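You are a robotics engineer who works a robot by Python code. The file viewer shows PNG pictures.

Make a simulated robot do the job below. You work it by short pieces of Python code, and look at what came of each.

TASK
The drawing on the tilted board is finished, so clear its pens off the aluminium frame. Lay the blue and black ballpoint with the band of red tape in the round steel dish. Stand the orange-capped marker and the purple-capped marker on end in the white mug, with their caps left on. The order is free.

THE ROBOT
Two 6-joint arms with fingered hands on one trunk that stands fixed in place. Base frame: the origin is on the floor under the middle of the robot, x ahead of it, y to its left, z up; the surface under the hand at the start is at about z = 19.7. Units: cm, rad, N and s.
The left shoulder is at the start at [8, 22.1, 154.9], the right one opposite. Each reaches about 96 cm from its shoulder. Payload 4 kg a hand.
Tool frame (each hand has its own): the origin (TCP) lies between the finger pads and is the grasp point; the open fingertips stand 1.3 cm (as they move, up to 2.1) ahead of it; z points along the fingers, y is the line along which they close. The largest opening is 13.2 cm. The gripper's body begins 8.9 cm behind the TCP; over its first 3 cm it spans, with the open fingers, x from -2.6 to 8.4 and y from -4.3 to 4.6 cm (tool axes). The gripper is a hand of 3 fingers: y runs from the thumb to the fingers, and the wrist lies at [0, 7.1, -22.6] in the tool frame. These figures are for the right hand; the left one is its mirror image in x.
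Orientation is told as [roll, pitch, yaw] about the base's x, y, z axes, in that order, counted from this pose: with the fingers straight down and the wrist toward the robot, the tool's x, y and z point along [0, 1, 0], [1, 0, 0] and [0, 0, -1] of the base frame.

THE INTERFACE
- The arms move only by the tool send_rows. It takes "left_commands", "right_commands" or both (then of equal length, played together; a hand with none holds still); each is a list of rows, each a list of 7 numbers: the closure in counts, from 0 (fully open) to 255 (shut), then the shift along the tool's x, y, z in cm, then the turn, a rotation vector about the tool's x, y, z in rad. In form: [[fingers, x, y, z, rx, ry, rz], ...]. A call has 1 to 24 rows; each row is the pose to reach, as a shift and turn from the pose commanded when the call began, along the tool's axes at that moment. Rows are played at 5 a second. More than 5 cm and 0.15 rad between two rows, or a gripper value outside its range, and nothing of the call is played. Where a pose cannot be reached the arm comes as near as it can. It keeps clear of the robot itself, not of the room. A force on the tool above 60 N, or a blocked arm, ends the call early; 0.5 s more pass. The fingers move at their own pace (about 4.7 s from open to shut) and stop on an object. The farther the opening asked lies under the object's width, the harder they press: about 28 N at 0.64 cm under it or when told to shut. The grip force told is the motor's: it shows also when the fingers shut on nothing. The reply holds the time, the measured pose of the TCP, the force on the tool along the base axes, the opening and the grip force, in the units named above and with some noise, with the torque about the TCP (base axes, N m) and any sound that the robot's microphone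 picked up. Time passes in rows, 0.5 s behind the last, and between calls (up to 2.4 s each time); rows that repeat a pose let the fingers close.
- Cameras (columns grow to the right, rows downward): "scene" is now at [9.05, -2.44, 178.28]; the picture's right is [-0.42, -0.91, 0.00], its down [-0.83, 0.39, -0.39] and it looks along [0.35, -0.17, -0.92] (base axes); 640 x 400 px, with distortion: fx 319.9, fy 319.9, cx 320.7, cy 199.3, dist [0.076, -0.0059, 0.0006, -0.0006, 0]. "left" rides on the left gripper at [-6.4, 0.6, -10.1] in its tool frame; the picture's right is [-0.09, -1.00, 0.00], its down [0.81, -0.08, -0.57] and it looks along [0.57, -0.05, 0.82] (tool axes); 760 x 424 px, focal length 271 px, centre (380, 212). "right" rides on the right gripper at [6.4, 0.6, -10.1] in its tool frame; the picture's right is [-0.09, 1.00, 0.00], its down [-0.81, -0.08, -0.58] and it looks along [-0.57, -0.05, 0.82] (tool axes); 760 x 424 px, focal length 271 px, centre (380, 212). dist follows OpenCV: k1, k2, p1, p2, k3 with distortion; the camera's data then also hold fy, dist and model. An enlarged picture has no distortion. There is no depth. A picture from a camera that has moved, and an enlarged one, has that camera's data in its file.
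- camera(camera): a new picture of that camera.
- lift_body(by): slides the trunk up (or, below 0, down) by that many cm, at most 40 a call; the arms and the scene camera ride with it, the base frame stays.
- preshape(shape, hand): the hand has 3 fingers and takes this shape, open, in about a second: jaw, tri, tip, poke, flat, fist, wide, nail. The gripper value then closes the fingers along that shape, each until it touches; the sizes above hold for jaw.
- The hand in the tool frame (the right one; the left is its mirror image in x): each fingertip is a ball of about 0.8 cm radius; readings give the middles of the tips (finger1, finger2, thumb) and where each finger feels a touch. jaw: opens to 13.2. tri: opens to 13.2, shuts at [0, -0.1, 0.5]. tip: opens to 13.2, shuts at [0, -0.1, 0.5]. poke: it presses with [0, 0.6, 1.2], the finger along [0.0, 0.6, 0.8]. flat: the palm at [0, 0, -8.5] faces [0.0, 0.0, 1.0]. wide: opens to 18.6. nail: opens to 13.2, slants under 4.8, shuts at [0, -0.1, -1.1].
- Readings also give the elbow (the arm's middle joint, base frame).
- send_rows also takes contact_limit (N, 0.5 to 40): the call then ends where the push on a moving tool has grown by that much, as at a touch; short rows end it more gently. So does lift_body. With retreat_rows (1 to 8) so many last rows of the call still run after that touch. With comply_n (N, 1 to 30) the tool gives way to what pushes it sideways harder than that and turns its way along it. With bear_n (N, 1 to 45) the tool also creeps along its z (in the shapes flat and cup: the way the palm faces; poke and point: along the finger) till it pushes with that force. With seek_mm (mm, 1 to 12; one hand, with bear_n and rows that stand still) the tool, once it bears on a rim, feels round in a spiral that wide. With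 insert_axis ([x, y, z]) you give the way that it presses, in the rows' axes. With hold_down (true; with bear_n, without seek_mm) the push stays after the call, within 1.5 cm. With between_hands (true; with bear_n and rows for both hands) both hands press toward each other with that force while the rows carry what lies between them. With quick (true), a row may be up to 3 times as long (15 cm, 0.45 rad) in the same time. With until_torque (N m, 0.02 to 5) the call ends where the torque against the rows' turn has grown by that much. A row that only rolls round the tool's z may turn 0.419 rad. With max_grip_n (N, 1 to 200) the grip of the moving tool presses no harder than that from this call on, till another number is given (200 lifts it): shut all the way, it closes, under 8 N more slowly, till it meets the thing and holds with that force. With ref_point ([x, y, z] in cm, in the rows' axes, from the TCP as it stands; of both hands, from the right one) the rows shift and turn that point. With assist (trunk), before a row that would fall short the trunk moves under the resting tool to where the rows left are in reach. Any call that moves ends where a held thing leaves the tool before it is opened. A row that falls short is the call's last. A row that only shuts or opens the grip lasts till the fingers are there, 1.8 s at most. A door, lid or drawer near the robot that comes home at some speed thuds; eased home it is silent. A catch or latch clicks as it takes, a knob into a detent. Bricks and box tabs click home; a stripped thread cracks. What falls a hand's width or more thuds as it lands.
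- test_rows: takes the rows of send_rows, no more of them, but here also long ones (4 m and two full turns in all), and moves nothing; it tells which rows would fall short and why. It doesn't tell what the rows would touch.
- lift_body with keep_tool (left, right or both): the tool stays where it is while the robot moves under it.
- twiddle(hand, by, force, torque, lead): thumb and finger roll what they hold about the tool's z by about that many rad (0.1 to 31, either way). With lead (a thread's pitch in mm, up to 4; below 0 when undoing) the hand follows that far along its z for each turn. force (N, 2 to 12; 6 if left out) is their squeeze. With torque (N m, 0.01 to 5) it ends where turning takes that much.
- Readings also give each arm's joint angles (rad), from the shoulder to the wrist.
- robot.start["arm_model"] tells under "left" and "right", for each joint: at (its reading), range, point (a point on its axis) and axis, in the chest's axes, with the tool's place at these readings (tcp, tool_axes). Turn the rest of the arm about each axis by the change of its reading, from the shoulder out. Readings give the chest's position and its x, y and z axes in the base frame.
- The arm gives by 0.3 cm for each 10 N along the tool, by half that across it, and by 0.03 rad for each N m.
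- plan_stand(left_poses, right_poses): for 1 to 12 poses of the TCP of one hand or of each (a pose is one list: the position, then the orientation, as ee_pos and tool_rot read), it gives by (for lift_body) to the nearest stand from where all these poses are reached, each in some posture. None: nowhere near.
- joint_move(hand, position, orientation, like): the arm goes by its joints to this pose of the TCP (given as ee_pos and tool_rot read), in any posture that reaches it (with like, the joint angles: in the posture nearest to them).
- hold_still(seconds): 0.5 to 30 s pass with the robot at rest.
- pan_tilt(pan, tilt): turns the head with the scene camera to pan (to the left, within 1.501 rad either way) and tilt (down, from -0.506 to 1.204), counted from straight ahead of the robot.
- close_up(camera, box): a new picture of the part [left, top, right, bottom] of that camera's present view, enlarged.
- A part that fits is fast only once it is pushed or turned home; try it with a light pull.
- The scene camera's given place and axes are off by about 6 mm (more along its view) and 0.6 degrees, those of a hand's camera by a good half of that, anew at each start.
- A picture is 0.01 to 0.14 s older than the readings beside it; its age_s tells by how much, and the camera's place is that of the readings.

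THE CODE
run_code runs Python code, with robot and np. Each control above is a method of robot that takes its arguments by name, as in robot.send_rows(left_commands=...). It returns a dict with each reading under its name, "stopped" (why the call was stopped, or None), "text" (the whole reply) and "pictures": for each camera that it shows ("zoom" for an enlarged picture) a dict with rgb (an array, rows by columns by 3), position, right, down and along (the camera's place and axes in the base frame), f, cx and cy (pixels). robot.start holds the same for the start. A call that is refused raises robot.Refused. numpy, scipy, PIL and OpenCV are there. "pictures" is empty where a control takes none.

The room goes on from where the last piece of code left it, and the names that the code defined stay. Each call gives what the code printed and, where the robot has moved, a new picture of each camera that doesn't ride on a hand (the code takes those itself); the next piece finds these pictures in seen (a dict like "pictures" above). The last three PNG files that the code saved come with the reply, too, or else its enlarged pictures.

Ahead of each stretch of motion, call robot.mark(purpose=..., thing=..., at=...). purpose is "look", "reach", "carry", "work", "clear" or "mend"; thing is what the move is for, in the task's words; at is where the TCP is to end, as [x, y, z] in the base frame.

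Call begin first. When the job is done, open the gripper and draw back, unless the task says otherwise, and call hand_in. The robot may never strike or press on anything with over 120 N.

Request:
begin()

```text
The code runs in /workdir/runs/start0.
t: 0.0
left_ee_pos: [44.32, 59.33, 94.11]
left_tool_rot: [-0.001, 0.003, 0.002]
left_wrist_force: [-0.1, 0.3, -0.2]
left_torque: [0.0, -0.05, -0.01]
left_gripper_width: 13.18
left_gripper_force: 0.2
left_shape: jaw
left_fingertips: [[-1.2, 7.37, 0.56], [1.22, 7.41, 0.51], [-0.03, -7.56, 0.45]]
left_joint angles: [0.714, 0.572, 0.0, 0.859, -0.469, -1.953, -0.773]
left_elbow: [25.7, 37.71, 125.87]
right_ee_pos: [59.65, -32.65, 94.24]
right_tool_rot: [0.0, 0.002, -0.001]
right_wrist_force: [0.2, -0.1, -0.4]
right_torque: [0.03, -0.03, 0.03]
right_gripper_width: 13.19
right_gripper_force: 0.1
right_shape: jaw
right_fingertips: [[1.17, 7.39, 0.52], [-1.23, 7.47, 0.48], [0.03, -7.52, 0.41]]
right_joint angles: [0.178, 0.698, 0.0, 0.637, -0.126, -2.021, -0.192]
right_elbow: [34.51, -26.78, 128.94]
trunk travel left (down, up): [-80.2, 3.8]
chest position: [0.55, 0.12, 154.88]
chest axes: [[1.0, -0.0004, -0.0031], [0.0004, 1.0, -0.0007], [0.0031, 0.0007, 1.0]]
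head pan, tilt: [-0.436, 1.168]
at 0 s; pictures: scene
```

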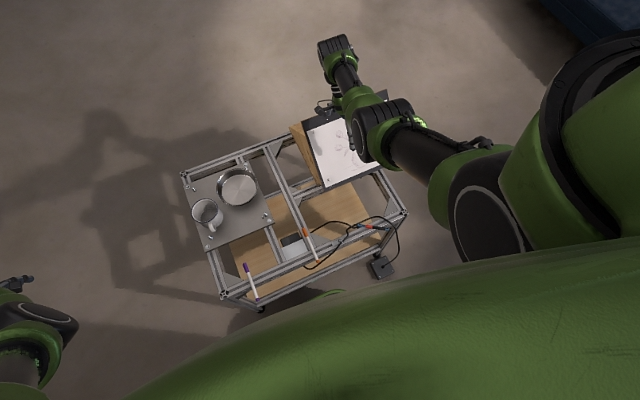

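```python
print(robot.start.keys())
print(robot.start['arm_model'])
from PIL import Image
def sv(p,n):
    Image.fromarray(p['rgb']).save(n)
def meta(p):
    return {k:v for k,v in p.items() if k!='rgb'}
s0=robot.start['pictures']['scene']; print(meta(s0))
z=robot.close_up(camera='scene',box=[160,80,440,330]); print(z['text']); z0=z['pictures']['zoom']; print(meta(z0), z0['rgb'].shape); sv(z0,'z0.png')
r=robot.camera(camera='right'); r0=r['pictures']['right']; sv(r0,'r0.png'); print(meta(r0))
r=robot.camera(camera='left'); l0=r['pictures']['left']; sv(l0,'l0.png'); print(meta(l0))
```

```text
dict_keys(['stopped', 'text', 't', 'left_ee_pos', 'left_tool_rot', 'left_wrist_force', 'left_torque', 'left_gripper_width', 'left_gripper_force', 'left_shape', 'left_fingertips', 'left_joint angles', 'left_elbow', 'right_ee_pos', 'right_tool_rot', 'right_wrist_force', 'right_torque', 'right_gripper_width', 'right_gripper_force', 'right_shape', 'right_fingertips', 'right_joint angles', 'right_elbow', 'trunk travel left (down, up)', 'chest position', 'chest axes', 'head pan, tilt', 'pictures', 'arm_model'])
{'left': {'at': [0.71367, 0.57212, 0.0, 0.858, -0.46897, -1.9525, -0.77283], 'range': [[-1.8675, 1.8675], [-1.15192, 2.16421], [0.0, 0.0], [0.03491, 2.56563], [-2.86234, 2.86234], [-2.00713, 2.00713], [-3.00197, 3.00197]], 'point': [[7.49, 21.97, 10.41], [7.52, 21.97, 0.05], [12.15, 25.97, -9.39], [25.37, 37.37, -29.35], [33.18, 44.12, -34.62], [50.6, 59.2, -37.81], [46.12, 59.2, -43.2]], 'axis': [[-0.0031, -0.0007, 1.0], [0.6546, -0.756, 0.0015], [0.0, 0.0, 0.0], [0.6546, -0.756, 0.0015], [-0.7489, -0.6482, 0.1374], [0.5374, -0.7155, -0.4463], [0.6387, -0.0001, 0.7694]], 'slides': [False, False, False, False, False, False, False], 'tcp': [43.64, 59.21, -60.41], 'tool_axes': [[-0.0004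, 1.0, 0.0005], [1.0, 0.0004, 0.0053], [0.0053, 0.0005, -1.0]]}, 'right': {'at': [0.1775, 0.69866, 0.0, 0.6367, -0.12601, -2.02092, -0.19164], 'range': [[-1.8675, 1.8675], [-1.15192, 2.16421], [0.0, 0.0], [0.03491, 2.56563], [-2.86234, 2.86234], [-2.00713, 2.00713], [-3.00197, 3.00197]], 'point': [[7.49, -22.2, 10.38], [7.52, -22.19, 0.02], [14.67, -23.46, -8.57], [34.2, -26.95, -26.17], [43.82, -28.66, -32.39], [66.1, -32.66, -37.74], [61.63, -32.65, -43.13]], 'axis': [[0.0031, 0.0007, -1.0], [-0.1766, -0.9843, -0.0012], [0.0, 0.0, 0.0], [-0.1766, -0.9843, -0.0012], [0.9579, -0.1716, -0.2304], [-0.1468, -0.9817, 0.121], [-0.639, 0.0007, -0.7692]], 'slides': [False, False, False, False, False, False, False], 'tcp': [59.14, -32.64, -60.34], 'tool_axes': [[0.0003, 1.0, 0.0007], [1.0, -0.0003, 0.0049], [0.0049, 0.0007, -1.0]]}}
{'position': array([  9.05,  -2.44, 178.28]), 'right': array([-0.4227, -0.9063,  0.0019]), 'down': array([-0.8346,  0.3884, -0.3905]), 'along': array([ 0.3532, -0.1667, -0.9206]), 'f': 319.9, 'cx': 320.7, 'cy': 199.3, 'fy': 319.9, 'dist': array([ 0.076 , -0.0059,  0.0006, -0.0006,  0.    ]), 'model': 'radial', 'age_s': 0.042}
1.61 times; it has an f, cx and cy of its own
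{'position': array([  9.05,  -2.44, 178.28]), 'right': array([-0.4227, -0.9063,  0.0019]), 'down': array([-0.8346,  0.3884, -0.3905]), 'along': array([ 0.3532, -0.1667, -0.9206]), 'f': 513.8, 'cx': 351.6, 'cy': 189.6, 'age_s': 0.042} (397, 640, 3)
{'position': array([ 60.31, -26.05, 104.32]), 'right': array([ 0.9957, -0.0922, -0.0011]), 'down': array([-0.0747, -0.8135,  0.5768]), 'along': array([-0.0541, -0.5743, -0.8169]), 'f': 271.1, 'cx': 380.0, 'cy': 212.0, 'age_s': 0.036}
{'position': array([ 44.91,  52.75, 104.31]), 'right': array([-0.9957, -0.093 ,  0.0023]), 'down': array([-0.0748,  0.8151,  0.5744]), 'along': array([-0.0553,  0.5717, -0.8186]), 'f': 271.1, 'cx': 380.0, 'cy': 212.0, 'age_s': 0.047}
at 0 s; pictures: z0.png, r0.png, l0.png
```

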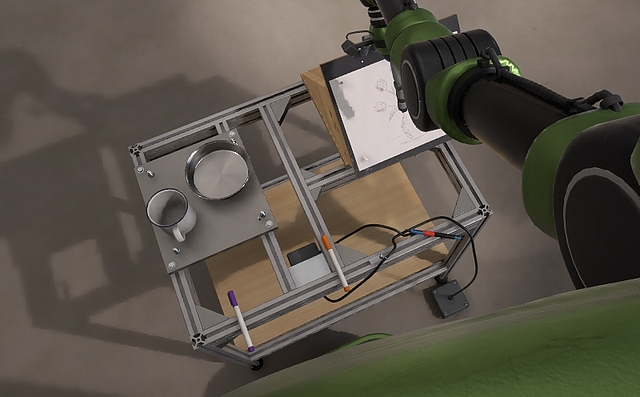

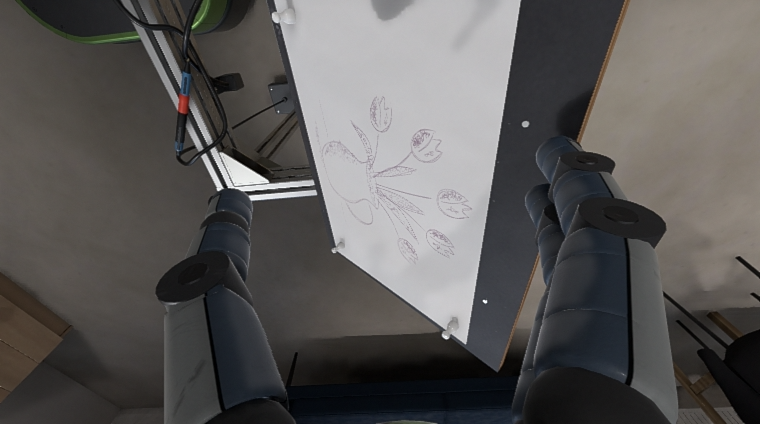

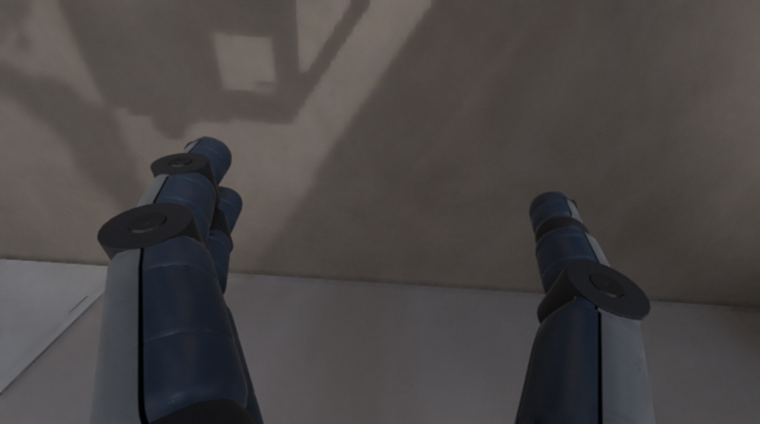

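```python
def zoom(cam,box,name,scale=1.5):
    z=robot.close_up(camera=cam,box=box)['pictures']['zoom']
    im=Image.fromarray(z['rgb'])
    if scale!=1: im=im.resize((int(im.width*scale),int(im.height*scale)),Image.LANCZOS)
    im.save(name); print(name,z['rgb'].shape,{k:z[k] for k in ('f','cx','cy')})
    return z
za=zoom('scene',[310,190,420,260],'za.png',2)
zb=zoom('scene',[215,220,335,315],'zb.png',2)
zc=zoom('scene',[170,155,290,255],'zc.png',2)
```

```text
za.png (397, 640, 3) {'f': 1818.6, 'cx': 69.9, 'cy': 52.6}
zb.png (397, 640, 3) {'f': 1349.4, 'cx': 510.8, 'cy': -86.4}
zc.png (397, 640, 3) {'f': 1273.1, 'cx': 675.7, 'cy': 175.7}
at 0 s; pictures: za.png, zb.png, zc.png
```

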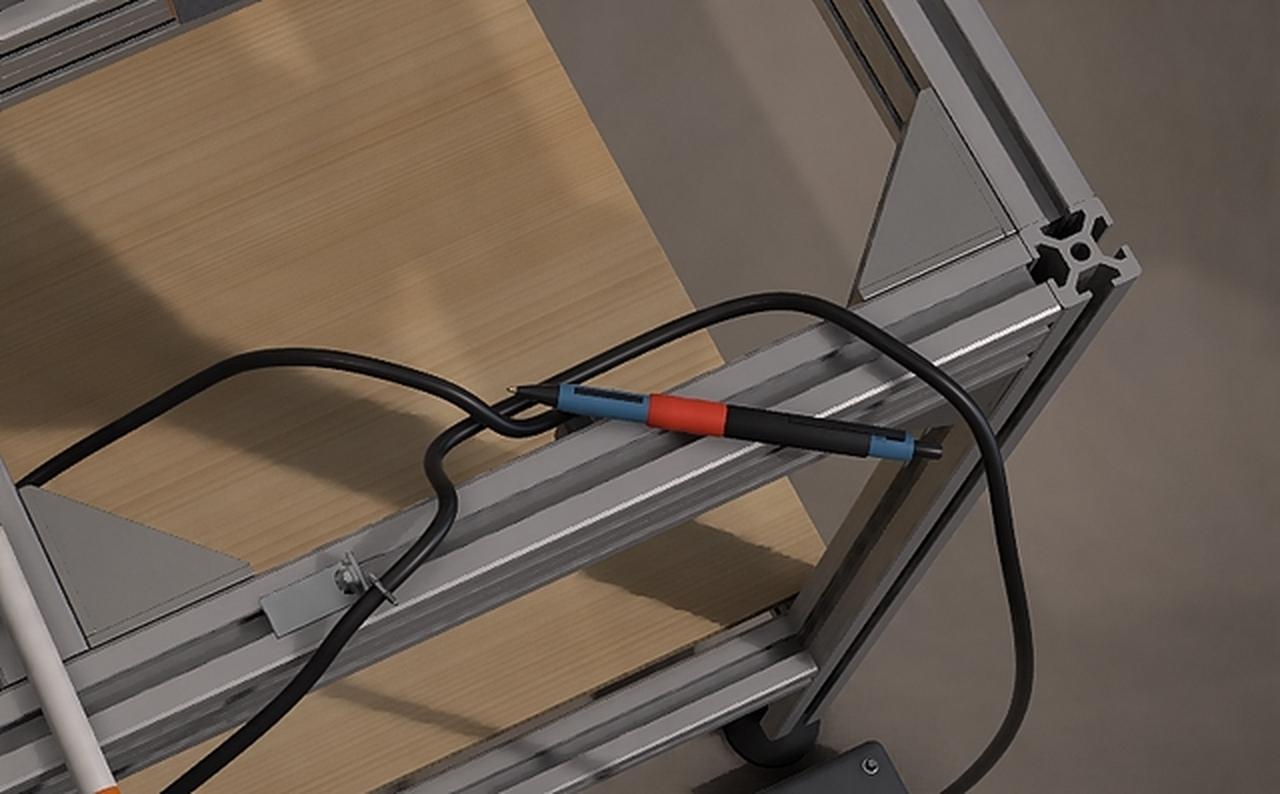

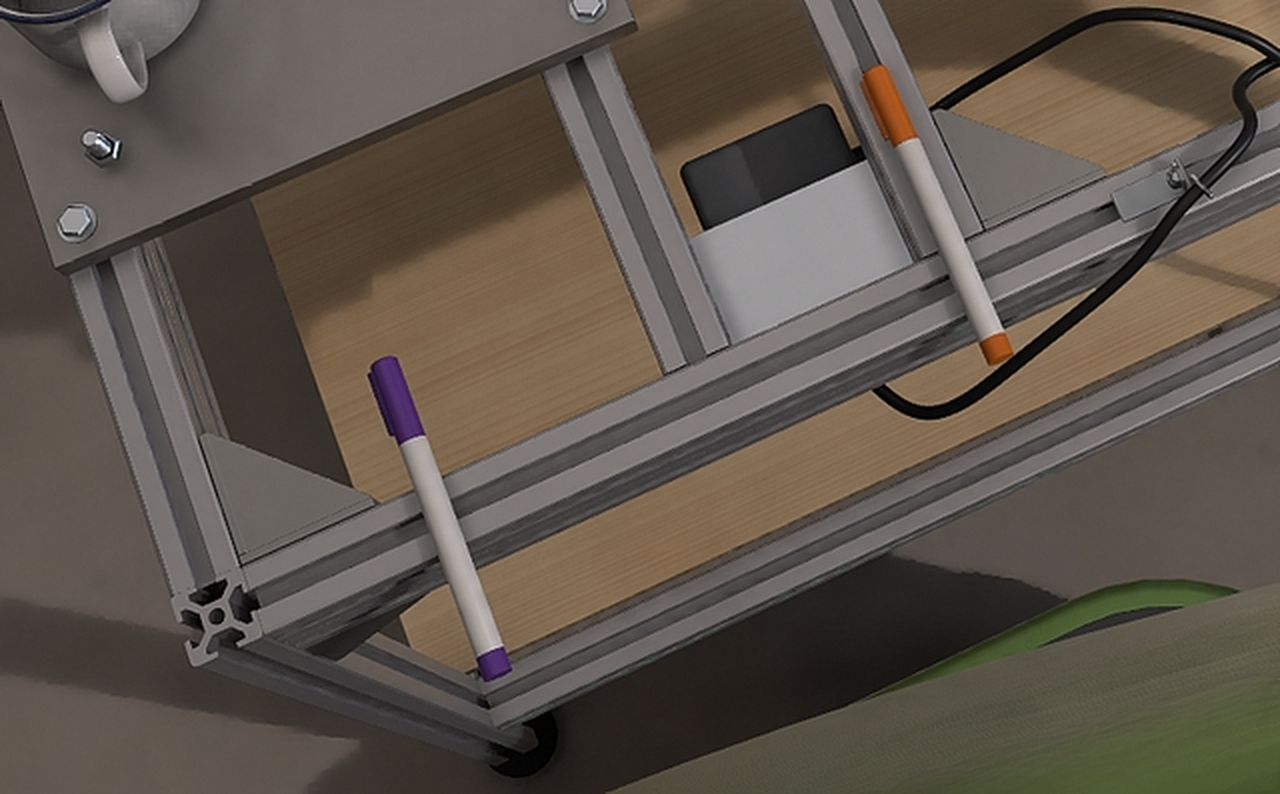

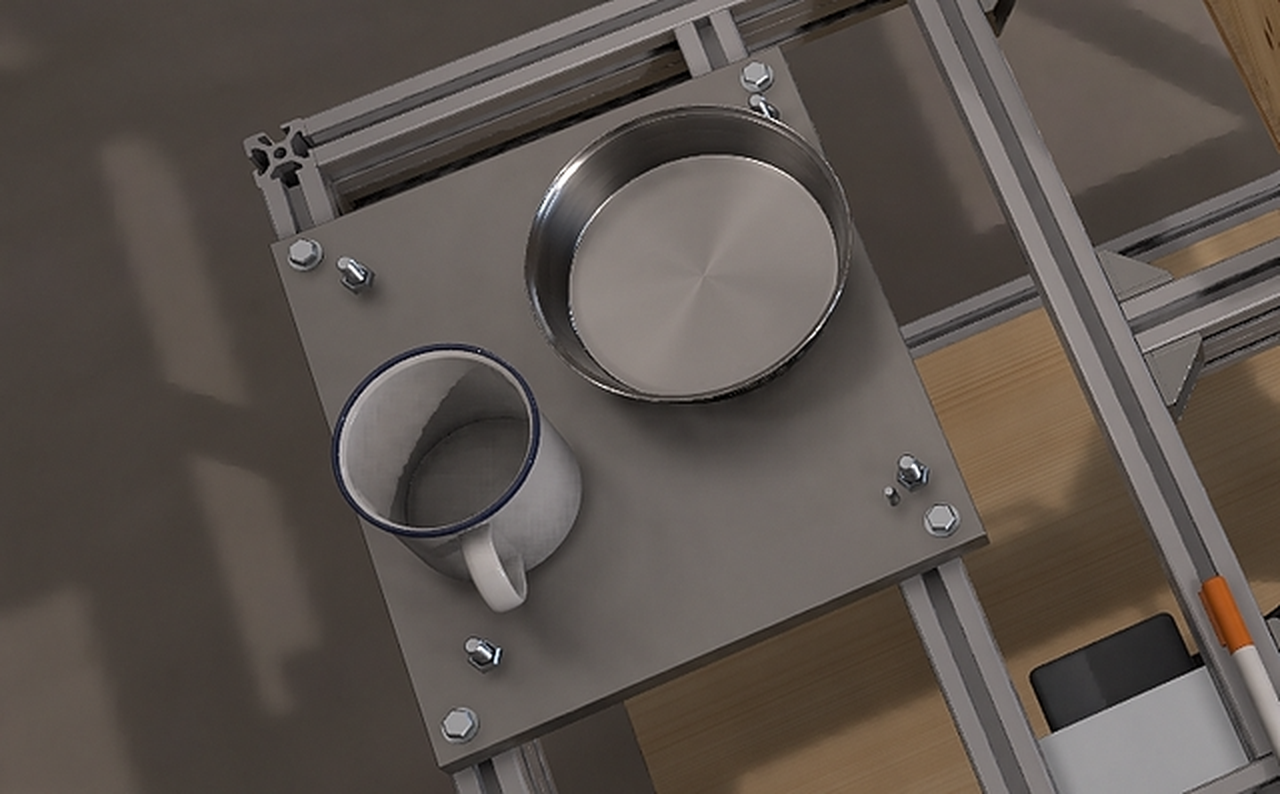

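```python
ra=zoom('right',[110,20,330,210],'ra.png',2)
rb=zoom('right',[140,50,240,170],'rb.png',2)
zd=zoom('scene',[280,85,420,205],'zd.png',2)
print(meta(ra))
```

```text
ra.png (424, 760, 3) {'f': 604.9, 'cx': 737.1, 'cy': 428.5}
rb.png (424, 760, 3) {'f': 957.7, 'cx': 1051.3, 'cy': 572.4}
zd.png (397, 640, 3) {'f': 1066.9, 'cx': 223.1, 'cy': 377.7}
{'position': array([ 60.31, -26.05, 104.32]), 'right': array([ 0.9957, -0.0922, -0.0011]), 'down': array([-0.0747, -0.8135,  0.5768]), 'along': array([-0.0541, -0.5743, -0.8169]), 'f': 604.9, 'cx': 737.1, 'cy': 428.5, 'age_s': 0.036}
at 0 s; pictures: ra.png, rb.png, zd.png
```

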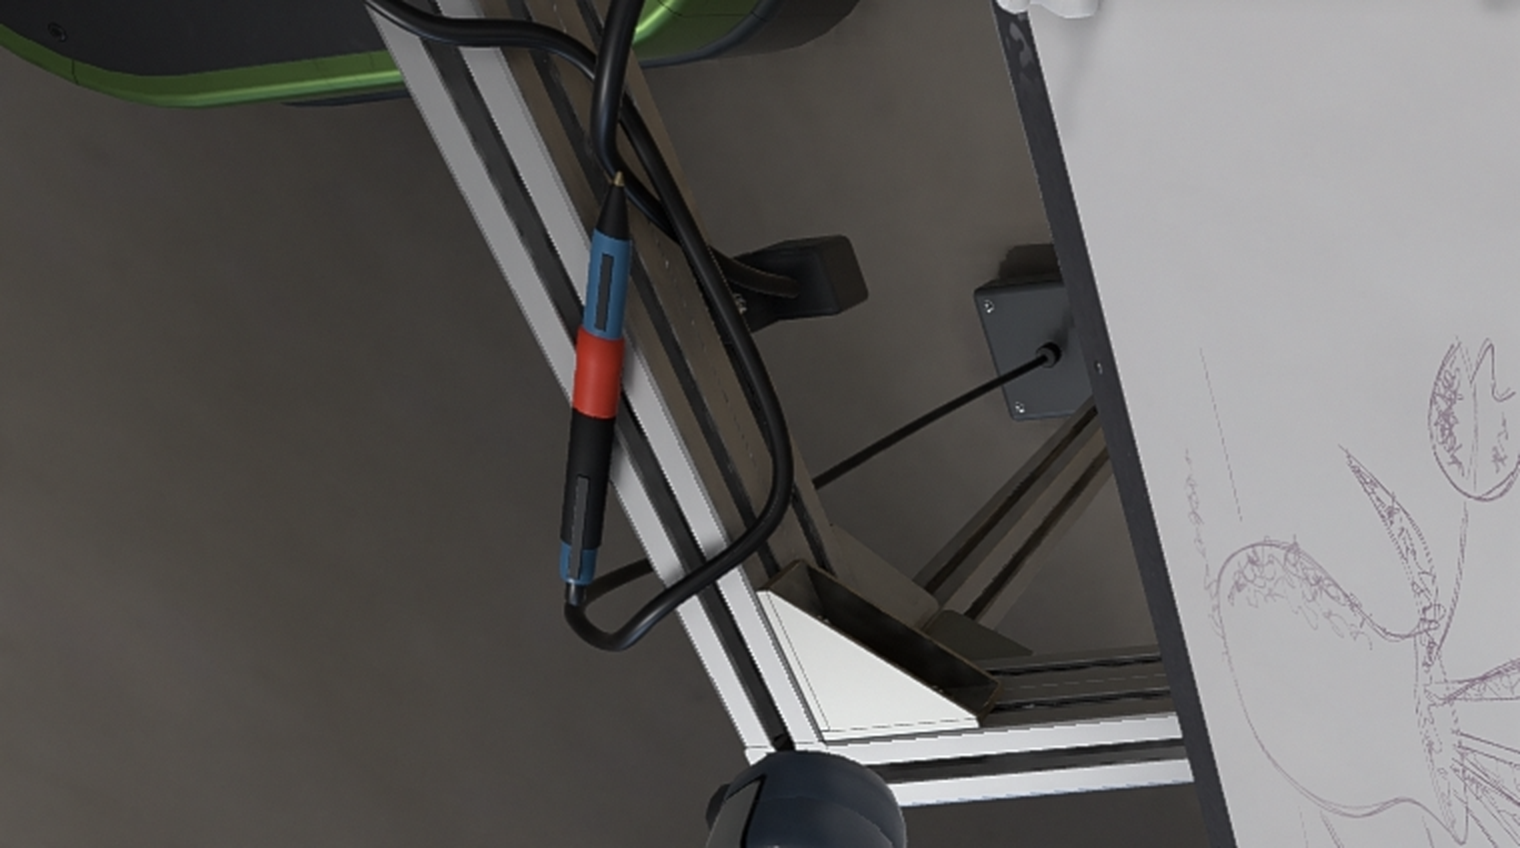

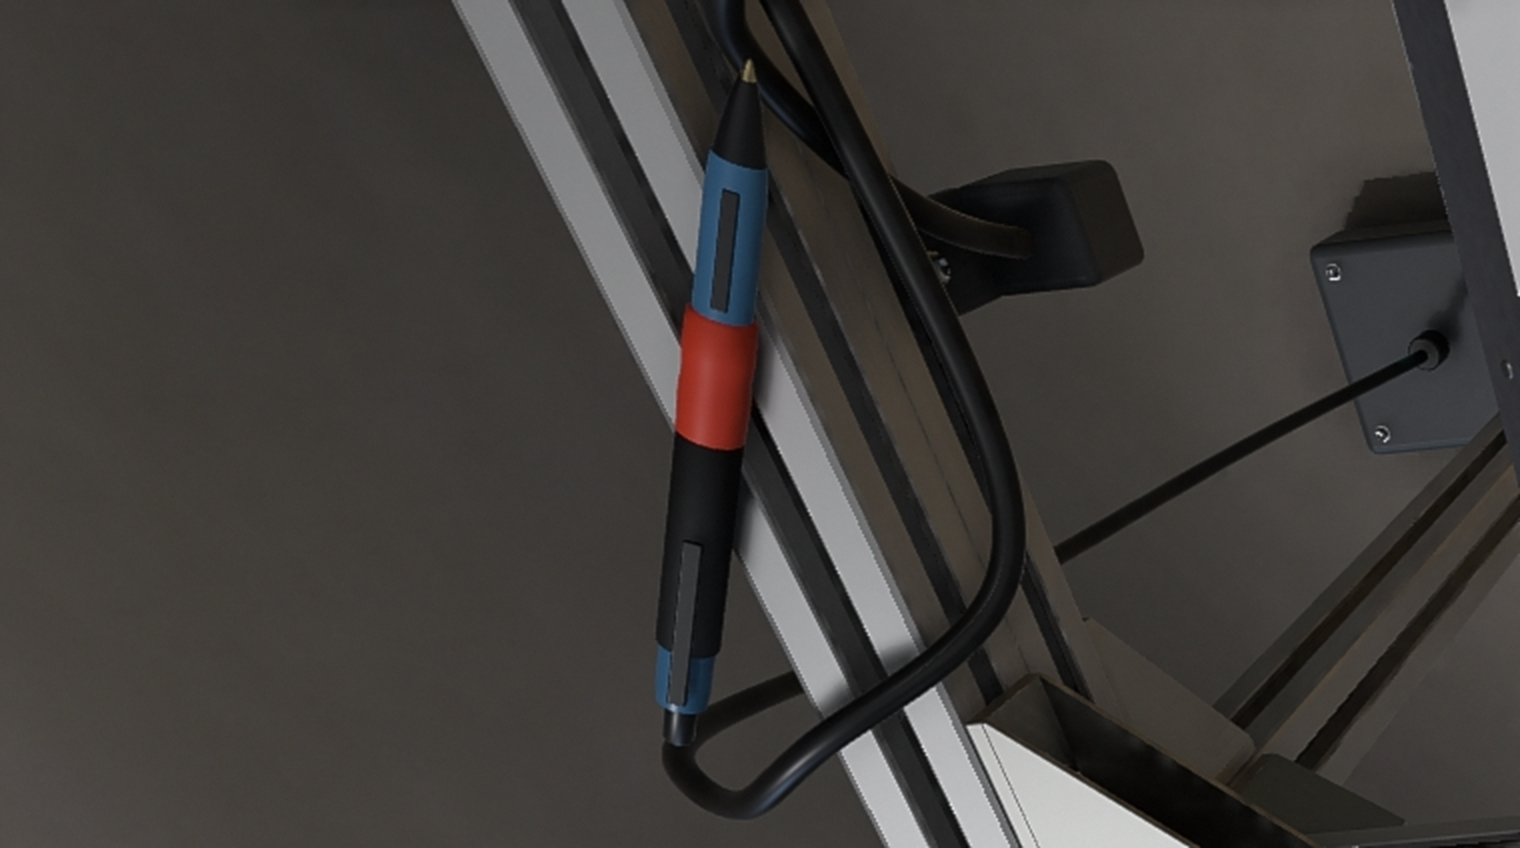

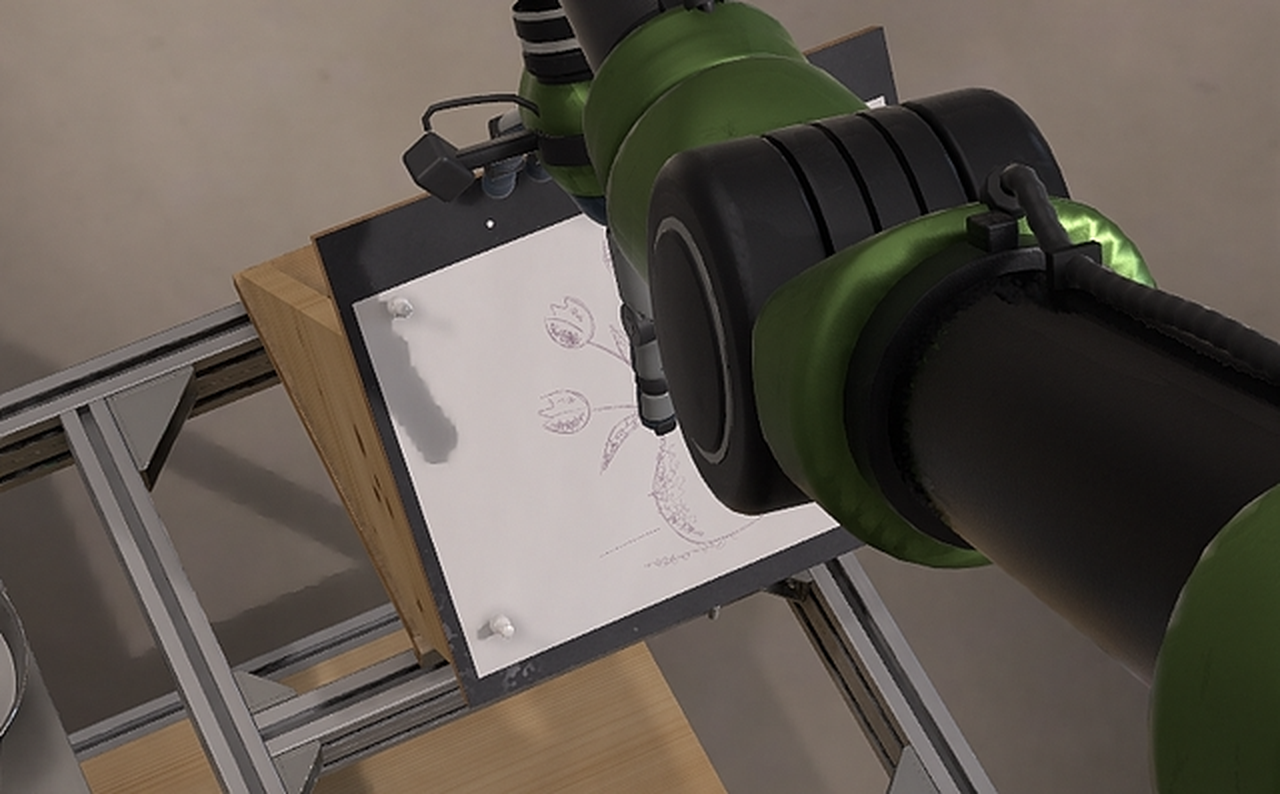

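```python
np.set_printoptions(precision=2,suppress=True)
def ray(p,u,v,s=2):
    u=(u+0.5)/s-0.5; v=(v+0.5)/s-0.5
    d=p['along']+p['right']*(u-p['cx'])/p['f']+p['down']*(v-p['cy'])/p['f']
    return np.array(p['position'],float), d/np.linalg.norm(d)
def tri(*rays):
    A=np.zeros((3,3));b=np.zeros(3)
    for o,d in rays:
        M=np.eye(3)-np.outer(d,d);A+=M;b+=M@o
    x=np.linalg.solve(A,b)
    return x,[float(np.linalg.norm(np.cross(x-o,d)).round(2)) for o,d in rays]
def onz(p,u,v,z,s=2):
    o,d=ray(p,u,v,s); return o+d*(z-o[2])/d[2]
def proj(p,X,s=2):
    d=np.array(X)-p['position']; k=d@p['along']
    return np.array([(p['cx']+p['f']*(d@p['right'])/k+.5)*s-.5,(p['cy']+p['f']*(d@p['down'])/k+.5)*s-.5])
print('tip',tri(ray(za,506,389),ray(rb,750,59)))
print('end',tri(ray(za,942,454),ray(rb,679,742)))
print('red1',tri(ray(za,649,410),ray(rb,721,316)))
print('red2',tri(ray(za,725,420),ray(rb,710,441)))
print('gusset a',tri(ray(za,862,299),ray(ra,759,592)))
print('gusset corner',tri(ray(za,1016,233),ray(ra,824,741)))
print('gusset b',tri(ray(za,930,89),ray(ra,981,724)))
print('board dot',tri(ray(zd,490,224),ray(r0,525.5,124,1)))
print('pin',tri(ray(zd,502,626),ray(r0,283,17,1)))
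print('box cable',tri(ray(za,870,766),ray(ra,1020,408)))
```

```text
tip (array([ 37.57, -28.15,  68.29]), [0.61, 0.61])
end (array([ 29.79, -39.77,  67.77]), [0.64, 0.64])
red1 (array([ 35.01, -31.95,  68.16]), [0.63, 0.63])
red2 (array([ 33.68, -34.01,  68.1 ]), [0.61, 0.61])
gusset a (array([ 35.53, -40.18,  67.25]), [0.67, 0.67])
gusset corner (array([ 35.36, -45.88,  67.12]), [0.71, 0.71])
gusset b (array([ 41.03, -45.9 ,  66.91]), [0.77, 0.77])
board dot (array([ 66.59, -31.15,  92.21]), [0.72, 0.72])
pin (array([ 52.76, -25.63,  78.93]), [0.52, 0.52])
box cable (array([ 27.68, -45.98,  20.68]), [0.65, 0.65])
at 0 s; pictures: none, as the robot has not moved
```

```python
ZT=67.2
for n,p,uv,z in [('bp tip',za,(506,389),68),('bp end',za,(942,454),68),('or cap',zb,(873,68),68),('or capend',zb,(906,141),68),('or end',zb,(1000,360),68),
 ('pu cap',zb,(383,360),68),('pu capend',zb,(412,439),68),('pu end',zb,(497,675),68),
 ('post NL',zb,(217,615),ZT),('post NR',za,(1081,251),ZT),('post FL',zc,(280,153),ZT),
 ('rail near L',zb,(262,632),ZT),('rail far L',zb,(243,568),ZT),('rail near R',za,(1060,308),ZT),('rail far R',za,(1020,234),ZT),
 ('plate',zc,(272,243),68.2),('plate',zc,(778,47),68.2),('plate',zc,(988,535),68.2),('plate',zc,(440,768),68.2),
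 ('dish floor c',zc,(704,276),68.4),('dish floor l',zc,(570,290),68.4),('dish floor r',zc,(838,262),68.4),('dish floor t',zc,(700,155),68.4),
 ('mug bottom r',zc,(582,485),68.2),('mug bottom',zc,(540,562),68.2),('mug bottom',zc,(460,578),68.2),
 ('crossbar',zb,(918,258),ZT),('crossbar',zb,(983,230),ZT),('crossbar far',zd,(62,415),ZT),('crossbar far',zd,(105,399),ZT),
 ]:
    print(n,onz(p,*uv,z))
def circ(P):
    P=np.array(P)[:,:2];A=np.c_[2*P,np.ones(len(P))];s=np.linalg.lstsq(A,(P**2).sum(1),rcond=None)[0];r=np.sqrt(s[2]+s[0]**2+s[1]**2)
    return s[:2],round(r,2),np.linalg.norm(P-s[:2],axis=1).std().round(2)
mugrim=[(334,455),(360,390),(447,346),(510,368),(538,425),(510,495),(425,535),(360,510)]
dishrim=[(525,270),(570,165),(705,104),(810,145),(852,230),(800,350),(675,402),(565,360)]
for z in (76,77,78,79,80,81): print('mug',z,circ([onz(zc,*q,z) for q in mugrim]))
for z in (70,71,72,73,74): print('dish',z,circ([onz(zc,*q,z) for q in dishrim]))
print(circ([onz(zc,*q,68.4) for q in [(570,290),(838,262),(700,155),(600,205),(800,185),(620,378),(700,397),(800,345)]]))
print(circ([onz(zc,*q,68.6) for q in [(406,505),(420,465),(455,430),(500,417),(525,419)]]))
```

```text
bp tip [ 37.55 -28.83  68.  ]
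bp end [ 29.79 -40.36  68.  ]
or cap [ 43.93 -11.91  68.  ]
or capend [ 40.39 -11.87  68.  ]
or end [ 30.28 -11.58  68.  ]
pu cap [40.95 11.32 68.  ]
pu capend [37.42 11.34 68.  ]
pu end [27.38 11.46 68.  ]
post NL [34.36 20.84 67.2 ]
post NR [ 34.04 -48.21  67.2 ]
post FL [83.4  20.56 67.2 ]
rail near L [32.98 19.43 67.2 ]
rail far L [35.66 19.32 67.2 ]
rail near R [ 32.63 -46.58  67.2 ]
rail far R [ 35.4  -46.71  67.2 ]
plate [78.18 22.03 68.2 ]
plate [78.1  -3.56 68.2 ]
plate [50.07 -3.51 68.2 ]
plate [50.19 22.3  68.2 ]
dish floor c [67.73  3.88 68.4 ]
dish floor l [69.71  9.87 68.4 ]
dish floor r [65.73 -2.14 68.4 ]
dish floor t [73.92  1.91 68.4 ]
mug bottom r [60.18 12.48 68.2 ]
mug bottom [57.44 15.38 68.2 ]
mug bottom [58.24 18.89 68.2 ]
crossbar [ 35.77 -10.33  67.2 ]
crossbar [ 35.71 -13.3   67.2 ]
crossbar far [ 81.86 -10.9   67.2 ]
crossbar far [ 81.82 -13.67  67.2 ]
mug 76 (array([61.2 , 16.42]), np.float64(4.32), np.float64(0.03))
mug 77 (array([60.69, 16.24]), np.float64(4.28), np.float64(0.03))
mug 78 (array([60.18, 16.06]), np.float64(4.23), np.float64(0.03))
mug 79 (array([59.67, 15.87]), np.float64(4.19), np.float64(0.03))
mug 80 (array([59.16, 15.69]), np.float64(4.15), np.float64(0.03))
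mug 81 (array([58.65, 15.5 ]), np.float64(4.11), np.float64(0.03))
dish 70 (array([68.46,  3.97]), np.float64(7.65), np.float64(0.05))
dish 71 (array([67.91,  3.91]), np.float64(7.57), np.float64(0.05))
dish 72 (array([67.36,  3.85]), np.float64(7.5), np.float64(0.05))
dish 73 (array([66.81,  3.79]), np.float64(7.43), np.float64(0.05))
dish 74 (array([66.26,  3.73]), np.float64(7.36), np.float64(0.05))
(array([67.92,  3.89]), np.float64(6.32), np.float64(0.07))
(array([61.11, 16.26]), np.float64(3.97), np.float64(0.02))
at 0 s; pictures: none, as the robot has not moved
```

```python
from scipy.spatial.transform import Rotation as Rot, Slerp
from scipy.optimize import least_squares
R0=np.array([[0,1,0],[1,0,0],[0,0,-1.]]).T
def Rof(rpy): return Rot.from_euler('xyz',rpy).as_matrix()@R0
def rpyof(R): return Rot.from_matrix(R@R0.T).as_euler('xyz')
AM=robot.start['arm_model']
def fk(q,hand='right'):
    m=AM[hand];R=np.eye(3);t=np.zeros(3);pts=[]
    for i in range(7):
        p=np.array(m['point'][i]);a=np.array(m['axis'][i]);pts.append(R@p+t)
        if np.linalg.norm(a)<.5: continue
        Ri=Rot.from_rotvec(a/np.linalg.norm(a)*(q[i]-m['at'][i])).as_matrix()
        t=R@(p-Ri@p)+t;R=R@Ri
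    return R@np.array(m['tcp'])+t,R@np.array(m['tool_axes']).T,pts
CA=np.array(robot.start['chest axes']).T; CP=np.array(robot.start['chest position'])
def ik(p,R,dz,q0=None,hand='right'):
    m=AM[hand];idx=[0,1,3,4,5,6]
    lo=np.array([m['range'][i][0] for i in idx]);hi=np.array([m['range'][i][1] for i in idx])
    q0=np.array(m['at'] if q0 is None else q0,float)
    pc=CA.T@(np.array(p)-CP-[0,0,dz]);Rc=CA.T@R
    def f(x):
        q=np.zeros(7);q[idx]=x;a,b,_=fk(q,hand)
        return np.r_[a-pc,30*Rot.from_matrix(b@Rc.T).as_rotvec()]
    s=least_squares(f,np.clip(q0[idx],lo+1e-3,hi-1e-3),bounds=(lo,hi))
    q=np.zeros(7);q[idx]=s.x
    return q,round(float(np.linalg.norm(s.fun)),2)
D=np.radians
def Rh(yaw,tilt=0,az=0):
    # yaw about z, then fingers swung forward by tilt, then about z by az
    return Rot.from_euler('z',D(az)).as_matrix()@Rot.from_euler('y',-D(tilt)).as_matrix()@Rof([0,0,D(yaw)])
poses={'bp':([33.7,-34.3,68.5],Rh(-34)),'bp up':([33.7,-34.3,80],Rh(-34)),'dish-90':([67.9,3.9,71],Rh(-90)),'dish-120':([67.9,3.9,71],Rh(-120)),'dish-150':([67.9,3.9,71],Rh(-150)),
'or':([38.3,-11.8,68.5],Rh(-90)),'or up':([38.3,-11.8,82],Rh(-90)),'pu':([35,11.4,68.5],Rh(-90)),'pu up':([35,11.4,82],Rh(-90)),'mug':([61,16.3,78],Rh(-90,70)),'mug up':([61,16.3,88],Rh(-90,70))}
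for dz in (0,-10,-15,-20,-25,-30):
    print('dz',dz)
    for k,(p,R) in poses.items(): print('  ',k,*ik(p,R,dz))
```

```text
dz 0
   bp [ 0.47  0.4   0.    0.21  0.08 -1.3   0.07] 0.78
   bp up [ 0.47  0.02  0.    1.22  0.08 -1.93  0.12] 0.0
   dish-90 [-0.33  0.66  0.    0.21  1.01 -0.71  1.15] 14.17
   dish-120 [-0.36  0.64  0.    0.21  1.19 -0.41  1.43] 12.66
   dish-150 [-0.4   0.63  0.    0.21  0.96 -0.09  2.09] 11.93
   or [-0.11  0.16  0.    0.61  0.93 -0.93  1.03] 0.0
   or up [-0.11 -0.14  0.    1.45  0.73 -1.3   1.48] 0.0
   pu [-0.78  0.43  0.    0.21  1.39 -0.47  1.12] 1.96
   pu up [-0.78  0.06  0.    1.23  0.64 -0.87  2.03] 0.0
   mug [-0.75  0.49  0.    0.21 -0.08  0.5   1.92] 9.17
   mug up [-0.71  0.43  0.    0.46  2.86 -0.39 -1.08] 3.39
dz -10
   bp [ 0.47  0.04  0.    1.14  0.08 -1.87  0.12] 0.0
   bp up [ 0.46 -0.14  0.    1.59  0.1  -2.01  0.16] 5.67
   dish-90 [-0.32  0.76  0.    0.21  0.91 -0.83  1.29] 7.89
   dish-120 [-0.35  0.74  0.    0.21  0.95 -0.5   1.68] 6.06
   dish-150 [-0.4   0.73  0.    0.21  0.39 -0.21  2.67] 5.14
   or [-0.11 -0.1   0.    1.29  0.75 -1.22  1.4 ] 0.0
   or up [-0.11 -0.2   0.    1.8   0.69 -1.52  1.67] 0.0
   pu [-0.78  0.11  0.    1.06  0.72 -0.77  1.92] 0.0
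   pu up [-0.78 -0.01  0.    1.61  0.53 -1.13  2.23] 0.0
   mug [-0.71  0.43  0.    0.46  2.86 -0.39 -1.08] 3.39
   mug up [-0.78  0.25  0.    1.01  0.91  0.06  0.91] 0.0
dz -15
   bp [ 0.47 -0.03  0.    1.36  0.09 -2.01  0.13] 0.86
   bp up [ 0.45 -0.23  0.    1.77  0.1  -2.01  0.18] 8.99
   dish-90 [-0.31  0.82  0.    0.21  0.86 -0.9   1.37] 5.11
   dish-120 [-0.34  0.8   0.    0.21  0.85 -0.57  1.8 ] 3.11
   dish-150 [-0.4   0.79  0.    0.21  0.28 -0.29  2.77] 2.11
   or [-0.11 -0.16  0.    1.51  0.72 -1.33  1.51] 0.0
   or up [-0.11 -0.21  0.    1.95  0.7  -1.64  1.76] 0.0
   pu [-0.78  0.04  0.    1.3   0.62 -0.91  2.07] 0.0
   pu up [-0.78 -0.01  0.    1.76  0.5  -1.26  2.31] 0.0
   mug [-0.78  0.37  0.    0.68  0.18  0.27  1.64] 0.0
   mug up [-0.78  0.2   0.    1.24 -0.34 -0.14  2.15] 0.0
dz -20
   bp [ 0.46 -0.11  0.    1.53  0.09 -2.01  0.15] 4.61
   bp up [ 0.44 -0.31  0.    1.95  0.11 -2.01  0.21] 12.04
   dish-90 [-0.31  0.88  0.    0.21  0.82 -0.98  1.44] 2.59
   dish-120 [-0.34  0.86  0.    0.21  0.76 -0.65  1.91] 0.45
   dish-150 [-0.4   0.72  0.    0.49  0.17 -0.52  2.9 ] 0.0
   or [-0.11 -0.19  0.    1.69  0.7  -1.45  1.6 ] 0.0
   or up [-0.11 -0.19  0.    2.08  0.71 -1.75  1.86] 0.0
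   pu [-0.78  0.    0.    1.49  0.56 -1.04  2.17] 0.0
   pu up [-0.78  0.01  0.    1.88  0.49 -1.38  2.38] 0.0
   mug [-0.78  0.25  0.    1.01  0.91  0.06  0.91] 0.0
   mug up [-0.78  0.18  0.    1.42 -0.17 -0.29  1.97] 0.0
dz -25
   bp [ 0.45 -0.2   0.    1.72  0.1  -2.01  0.17] 8.03
   bp up [ 0.47  0.9   0.    0.03  0.08 -2.01  0.12] 21.58
   dish-90 [-0.31  0.94  0.    0.21  0.78 -1.06  1.51] 0.34
   dish-120 [-0.34  0.69  0.    0.71  0.56 -0.91  2.19] 0.0
   dish-150 [-0.4   0.61  0.    0.84  0.12 -0.76  2.96] 0.0
   or [-0.11 -0.21  0.    1.85  0.69 -1.56  1.7 ] 0.0
   or up [-0.11 -0.15  0.    2.19  0.73 -1.87  1.96] 0.0
   pu [-0.78 -0.01  0.    1.66  0.52 -1.17  2.26] 0.0
   pu up [-0.78  0.04  0.    1.99  0.48 -1.51  2.45] 0.0
   mug [-0.78  0.2   0.    1.24 -0.34 -0.14  2.15] 0.0
   mug up [-0.78  0.17  0.    1.57 -0.11 -0.44  1.92] 0.0
dz -30
   bp [ 0.44 -0.29  0.    1.9   0.11 -2.01  0.2 ] 11.15
   bp up [ 0.46  0.94  0.    0.03  0.09 -2.01  0.14] 24.56
   dish-90 [-0.31  0.78  0.    0.68  0.69 -1.29  1.74] 0.0
   dish-120 [-0.34  0.64  0.    0.94  0.5  -1.07  2.3 ] 0.0
   dish-150 [-0.4   0.58  0.    1.03  0.1  -0.93  2.98] 0.0
   or [-0.11 -0.2   0.    1.99  0.7  -1.67  1.79] 0.0
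   or up [-0.11 -0.08  0.    2.29  0.77 -1.99  2.08] 0.0
   pu [-0.78 -0.01  0.    1.8   0.5  -1.29  2.33] 0.0
   pu up [-0.78  0.1   0.    2.08  0.48 -1.64  2.52] 0.0
   mug [-0.78  0.18  0.    1.42 -0.17 -0.29  1.97] 0.0
   mug up [-0.78  0.19  0.    1.69 -0.09 -0.58  1.89] 0.0
at 0 s; pictures: none, as the robot has not moved
```

```python
from scipy.interpolate import CubicSpline, PchipInterpolator
from scipy.spatial.transform import RotationSpline
last=dict(robot.start)
def cur(): return np.array(last['right_ee_pos'],float),Rof(last['right_tool_rot'])
def upd(r,show=True):
    global last
    last={**last,**r}
    if show:
        print('\n'.join(l for l in r['text'].split('\n') if not l.startswith(('left_','chest axes','head'))))
    return r
def path(wps,grip,vmax=3.0,wmax=0.12,start=None,n=None,ramp=3):
    p0,Rs=cur() if start is None else start
    P=np.array([p0]+[np.array(w[0],float) for w in wps]);RR=Rot.from_matrix([Rs]+[w[1] for w in wps])
    seg=[max(np.linalg.norm(P[i+1]-P[i])/vmax,(RR[i].inv()*RR[i+1]).magnitude()/wmax,1e-3) for i in range(len(wps))]
    T=np.r_[0,np.cumsum(seg)]
    sp=PchipInterpolator(T,P);rs=RotationSpline(T,RR) if len(wps)>1 else Slerp(T,RR)
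    tt=np.linspace(0,T[-1],600);pp=sp(tt);rr=rs(tt)
    c=np.r_[0,np.cumsum(np.maximum(np.linalg.norm(np.diff(pp,axis=0),axis=1)/vmax,(rr[:-1].inv()*rr[1:]).magnitude()/wmax)+1e-9)]
    if n is None:
        n=1
        while np.minimum(1,np.minimum(np.arange(1,n+1),np.arange(n,0,-1))/ramp).sum()<c[-1]: n+=1
    v=np.minimum(1,np.minimum(np.arange(1,n+1),np.arange(n,0,-1))/ramp);s=np.cumsum(v)/v.sum()*c[-1]
    ts=np.clip(np.interp(s,c,tt),0,T[-1]);rows=[];ps=[]
    for i,t in enumerate(ts):
        p=sp(t);R=rs(t).as_matrix();g=grip((i+1)/n) if callable(grip) else grip
        rows.append([float(g)]+list(map(float,Rs.T@(p-p0)))+list(map(float,Rot.from_matrix(Rs.T@R).as_rotvec())));ps.append((p,R))
    return rows,ps
def chk(ps,dz=None,q=None):
    dz=last['chest position'][2]-CP[2] if dz is None else dz
    q=last['right_joint angles'] if q is None else q
    for p,R in ps:
        q,e=ik(p,R,dz,q);print(p,np.degrees(rpyof(R)).round(0),q,e)
    return q
rows,ps=path([([53,-32.8,92.5],Rh(-7,6)),([43,-33.4,85],Rh(-21,6)),([33.9,-33.7,80],Rh(-34))],lambda s:min(200,max(0,(s-.12)*330)),vmax=2.2)
print(len(rows));chk(ps)
print(robot.test_rows(right_commands=rows)['text'])
```

```text
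16
[ 58.95 -32.66  94.14] [ 0. -1. -1.] [ 0.18  0.69  0.    0.63 -0.12 -2.01 -0.18] 0.44
[ 57.55 -32.68  93.88] [ 0. -2. -2.] [ 0.19  0.64  0.    0.7  -0.1  -2.01 -0.17] 1.32
[ 55.48 -32.73  93.35] [ 0. -4. -4.] [ 0.21  0.53  0.    0.85 -0.08 -2.01 -0.15] 2.23
[ 53.46 -32.79  92.68] [ 1. -6. -6.] [ 0.23  0.42  0.    1.02 -0.06 -2.01 -0.13] 2.57
[ 51.53 -32.86  91.79] [ 1. -7. -9.] [ 0.24  0.33  0.    1.14 -0.04 -2.01 -0.11] 2.41
[ 49.77 -32.96  90.59] [  1.  -7. -11.] [ 0.26  0.26  0.    1.21 -0.02 -2.01 -0.08] 1.88
[ 48.13 -33.07  89.23] [  2.  -8. -14.] [ 0.28  0.22  0.    1.24  0.   -2.01 -0.06] 1.22
[ 46.54 -33.19  87.81] [  2.  -7. -16.] [ 0.3   0.19  0.    1.26  0.02 -2.01 -0.03] 0.54
[ 44.93 -33.3   86.42] [  2.  -7. -18.] [ 0.32  0.16  0.    1.26  0.03 -2.   -0.01] 0.0
[ 43.22 -33.39  85.15] [  2.  -6. -21.] [ 0.34  0.13  0.    1.25  0.05 -1.99  0.02] 0.0
[ 41.42 -33.47  84.02] [  2.  -5. -23.] [ 0.36  0.11  0.    1.25  0.06 -1.97  0.04] 0.0
[ 39.58 -33.53  82.94] [  2.  -4. -26.] [ 0.38  0.08  0.    1.24  0.07 -1.96  0.07] 0.0
[ 37.71 -33.6   81.91] [  1.  -2. -29.] [ 0.4   0.06  0.    1.24  0.08 -1.95  0.09] 0.0
[ 35.82 -33.65  80.93] [  1.  -1. -31.] [ 0.43  0.04  0.    1.23  0.09 -1.94  0.12] 0.0
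[ 34.54 -33.69  80.3 ] [  0.  -0. -33.] [ 0.45  0.02  0.    1.22  0.09 -1.93  0.13] 0.0
[ 33.9 -33.7  80. ] [  0.   0. -34.] [ 0.46  0.01  0.    1.22  0.09 -1.93  0.14] 0.0
right hand would fall short: row 1, 2, 3, 4, 5, 6, 7, 8, 9, 10, 11, 12, 13, 14, 15, 16 (row 1: joint 5 at its end (1 is at the shoulder); short by 0.6 cm and 0.017 rad; another posture of the arm reaches the last pose; with assist the robot looks for a place from which the rows are in reach)
right fingertips at the last pose, as now bent (base frame): [[40.6, -36.8, 79.6], [39.3, -38.8, 79.6], [27.6, -29.4, 79.6]]
at 0 s; pictures: scene
```

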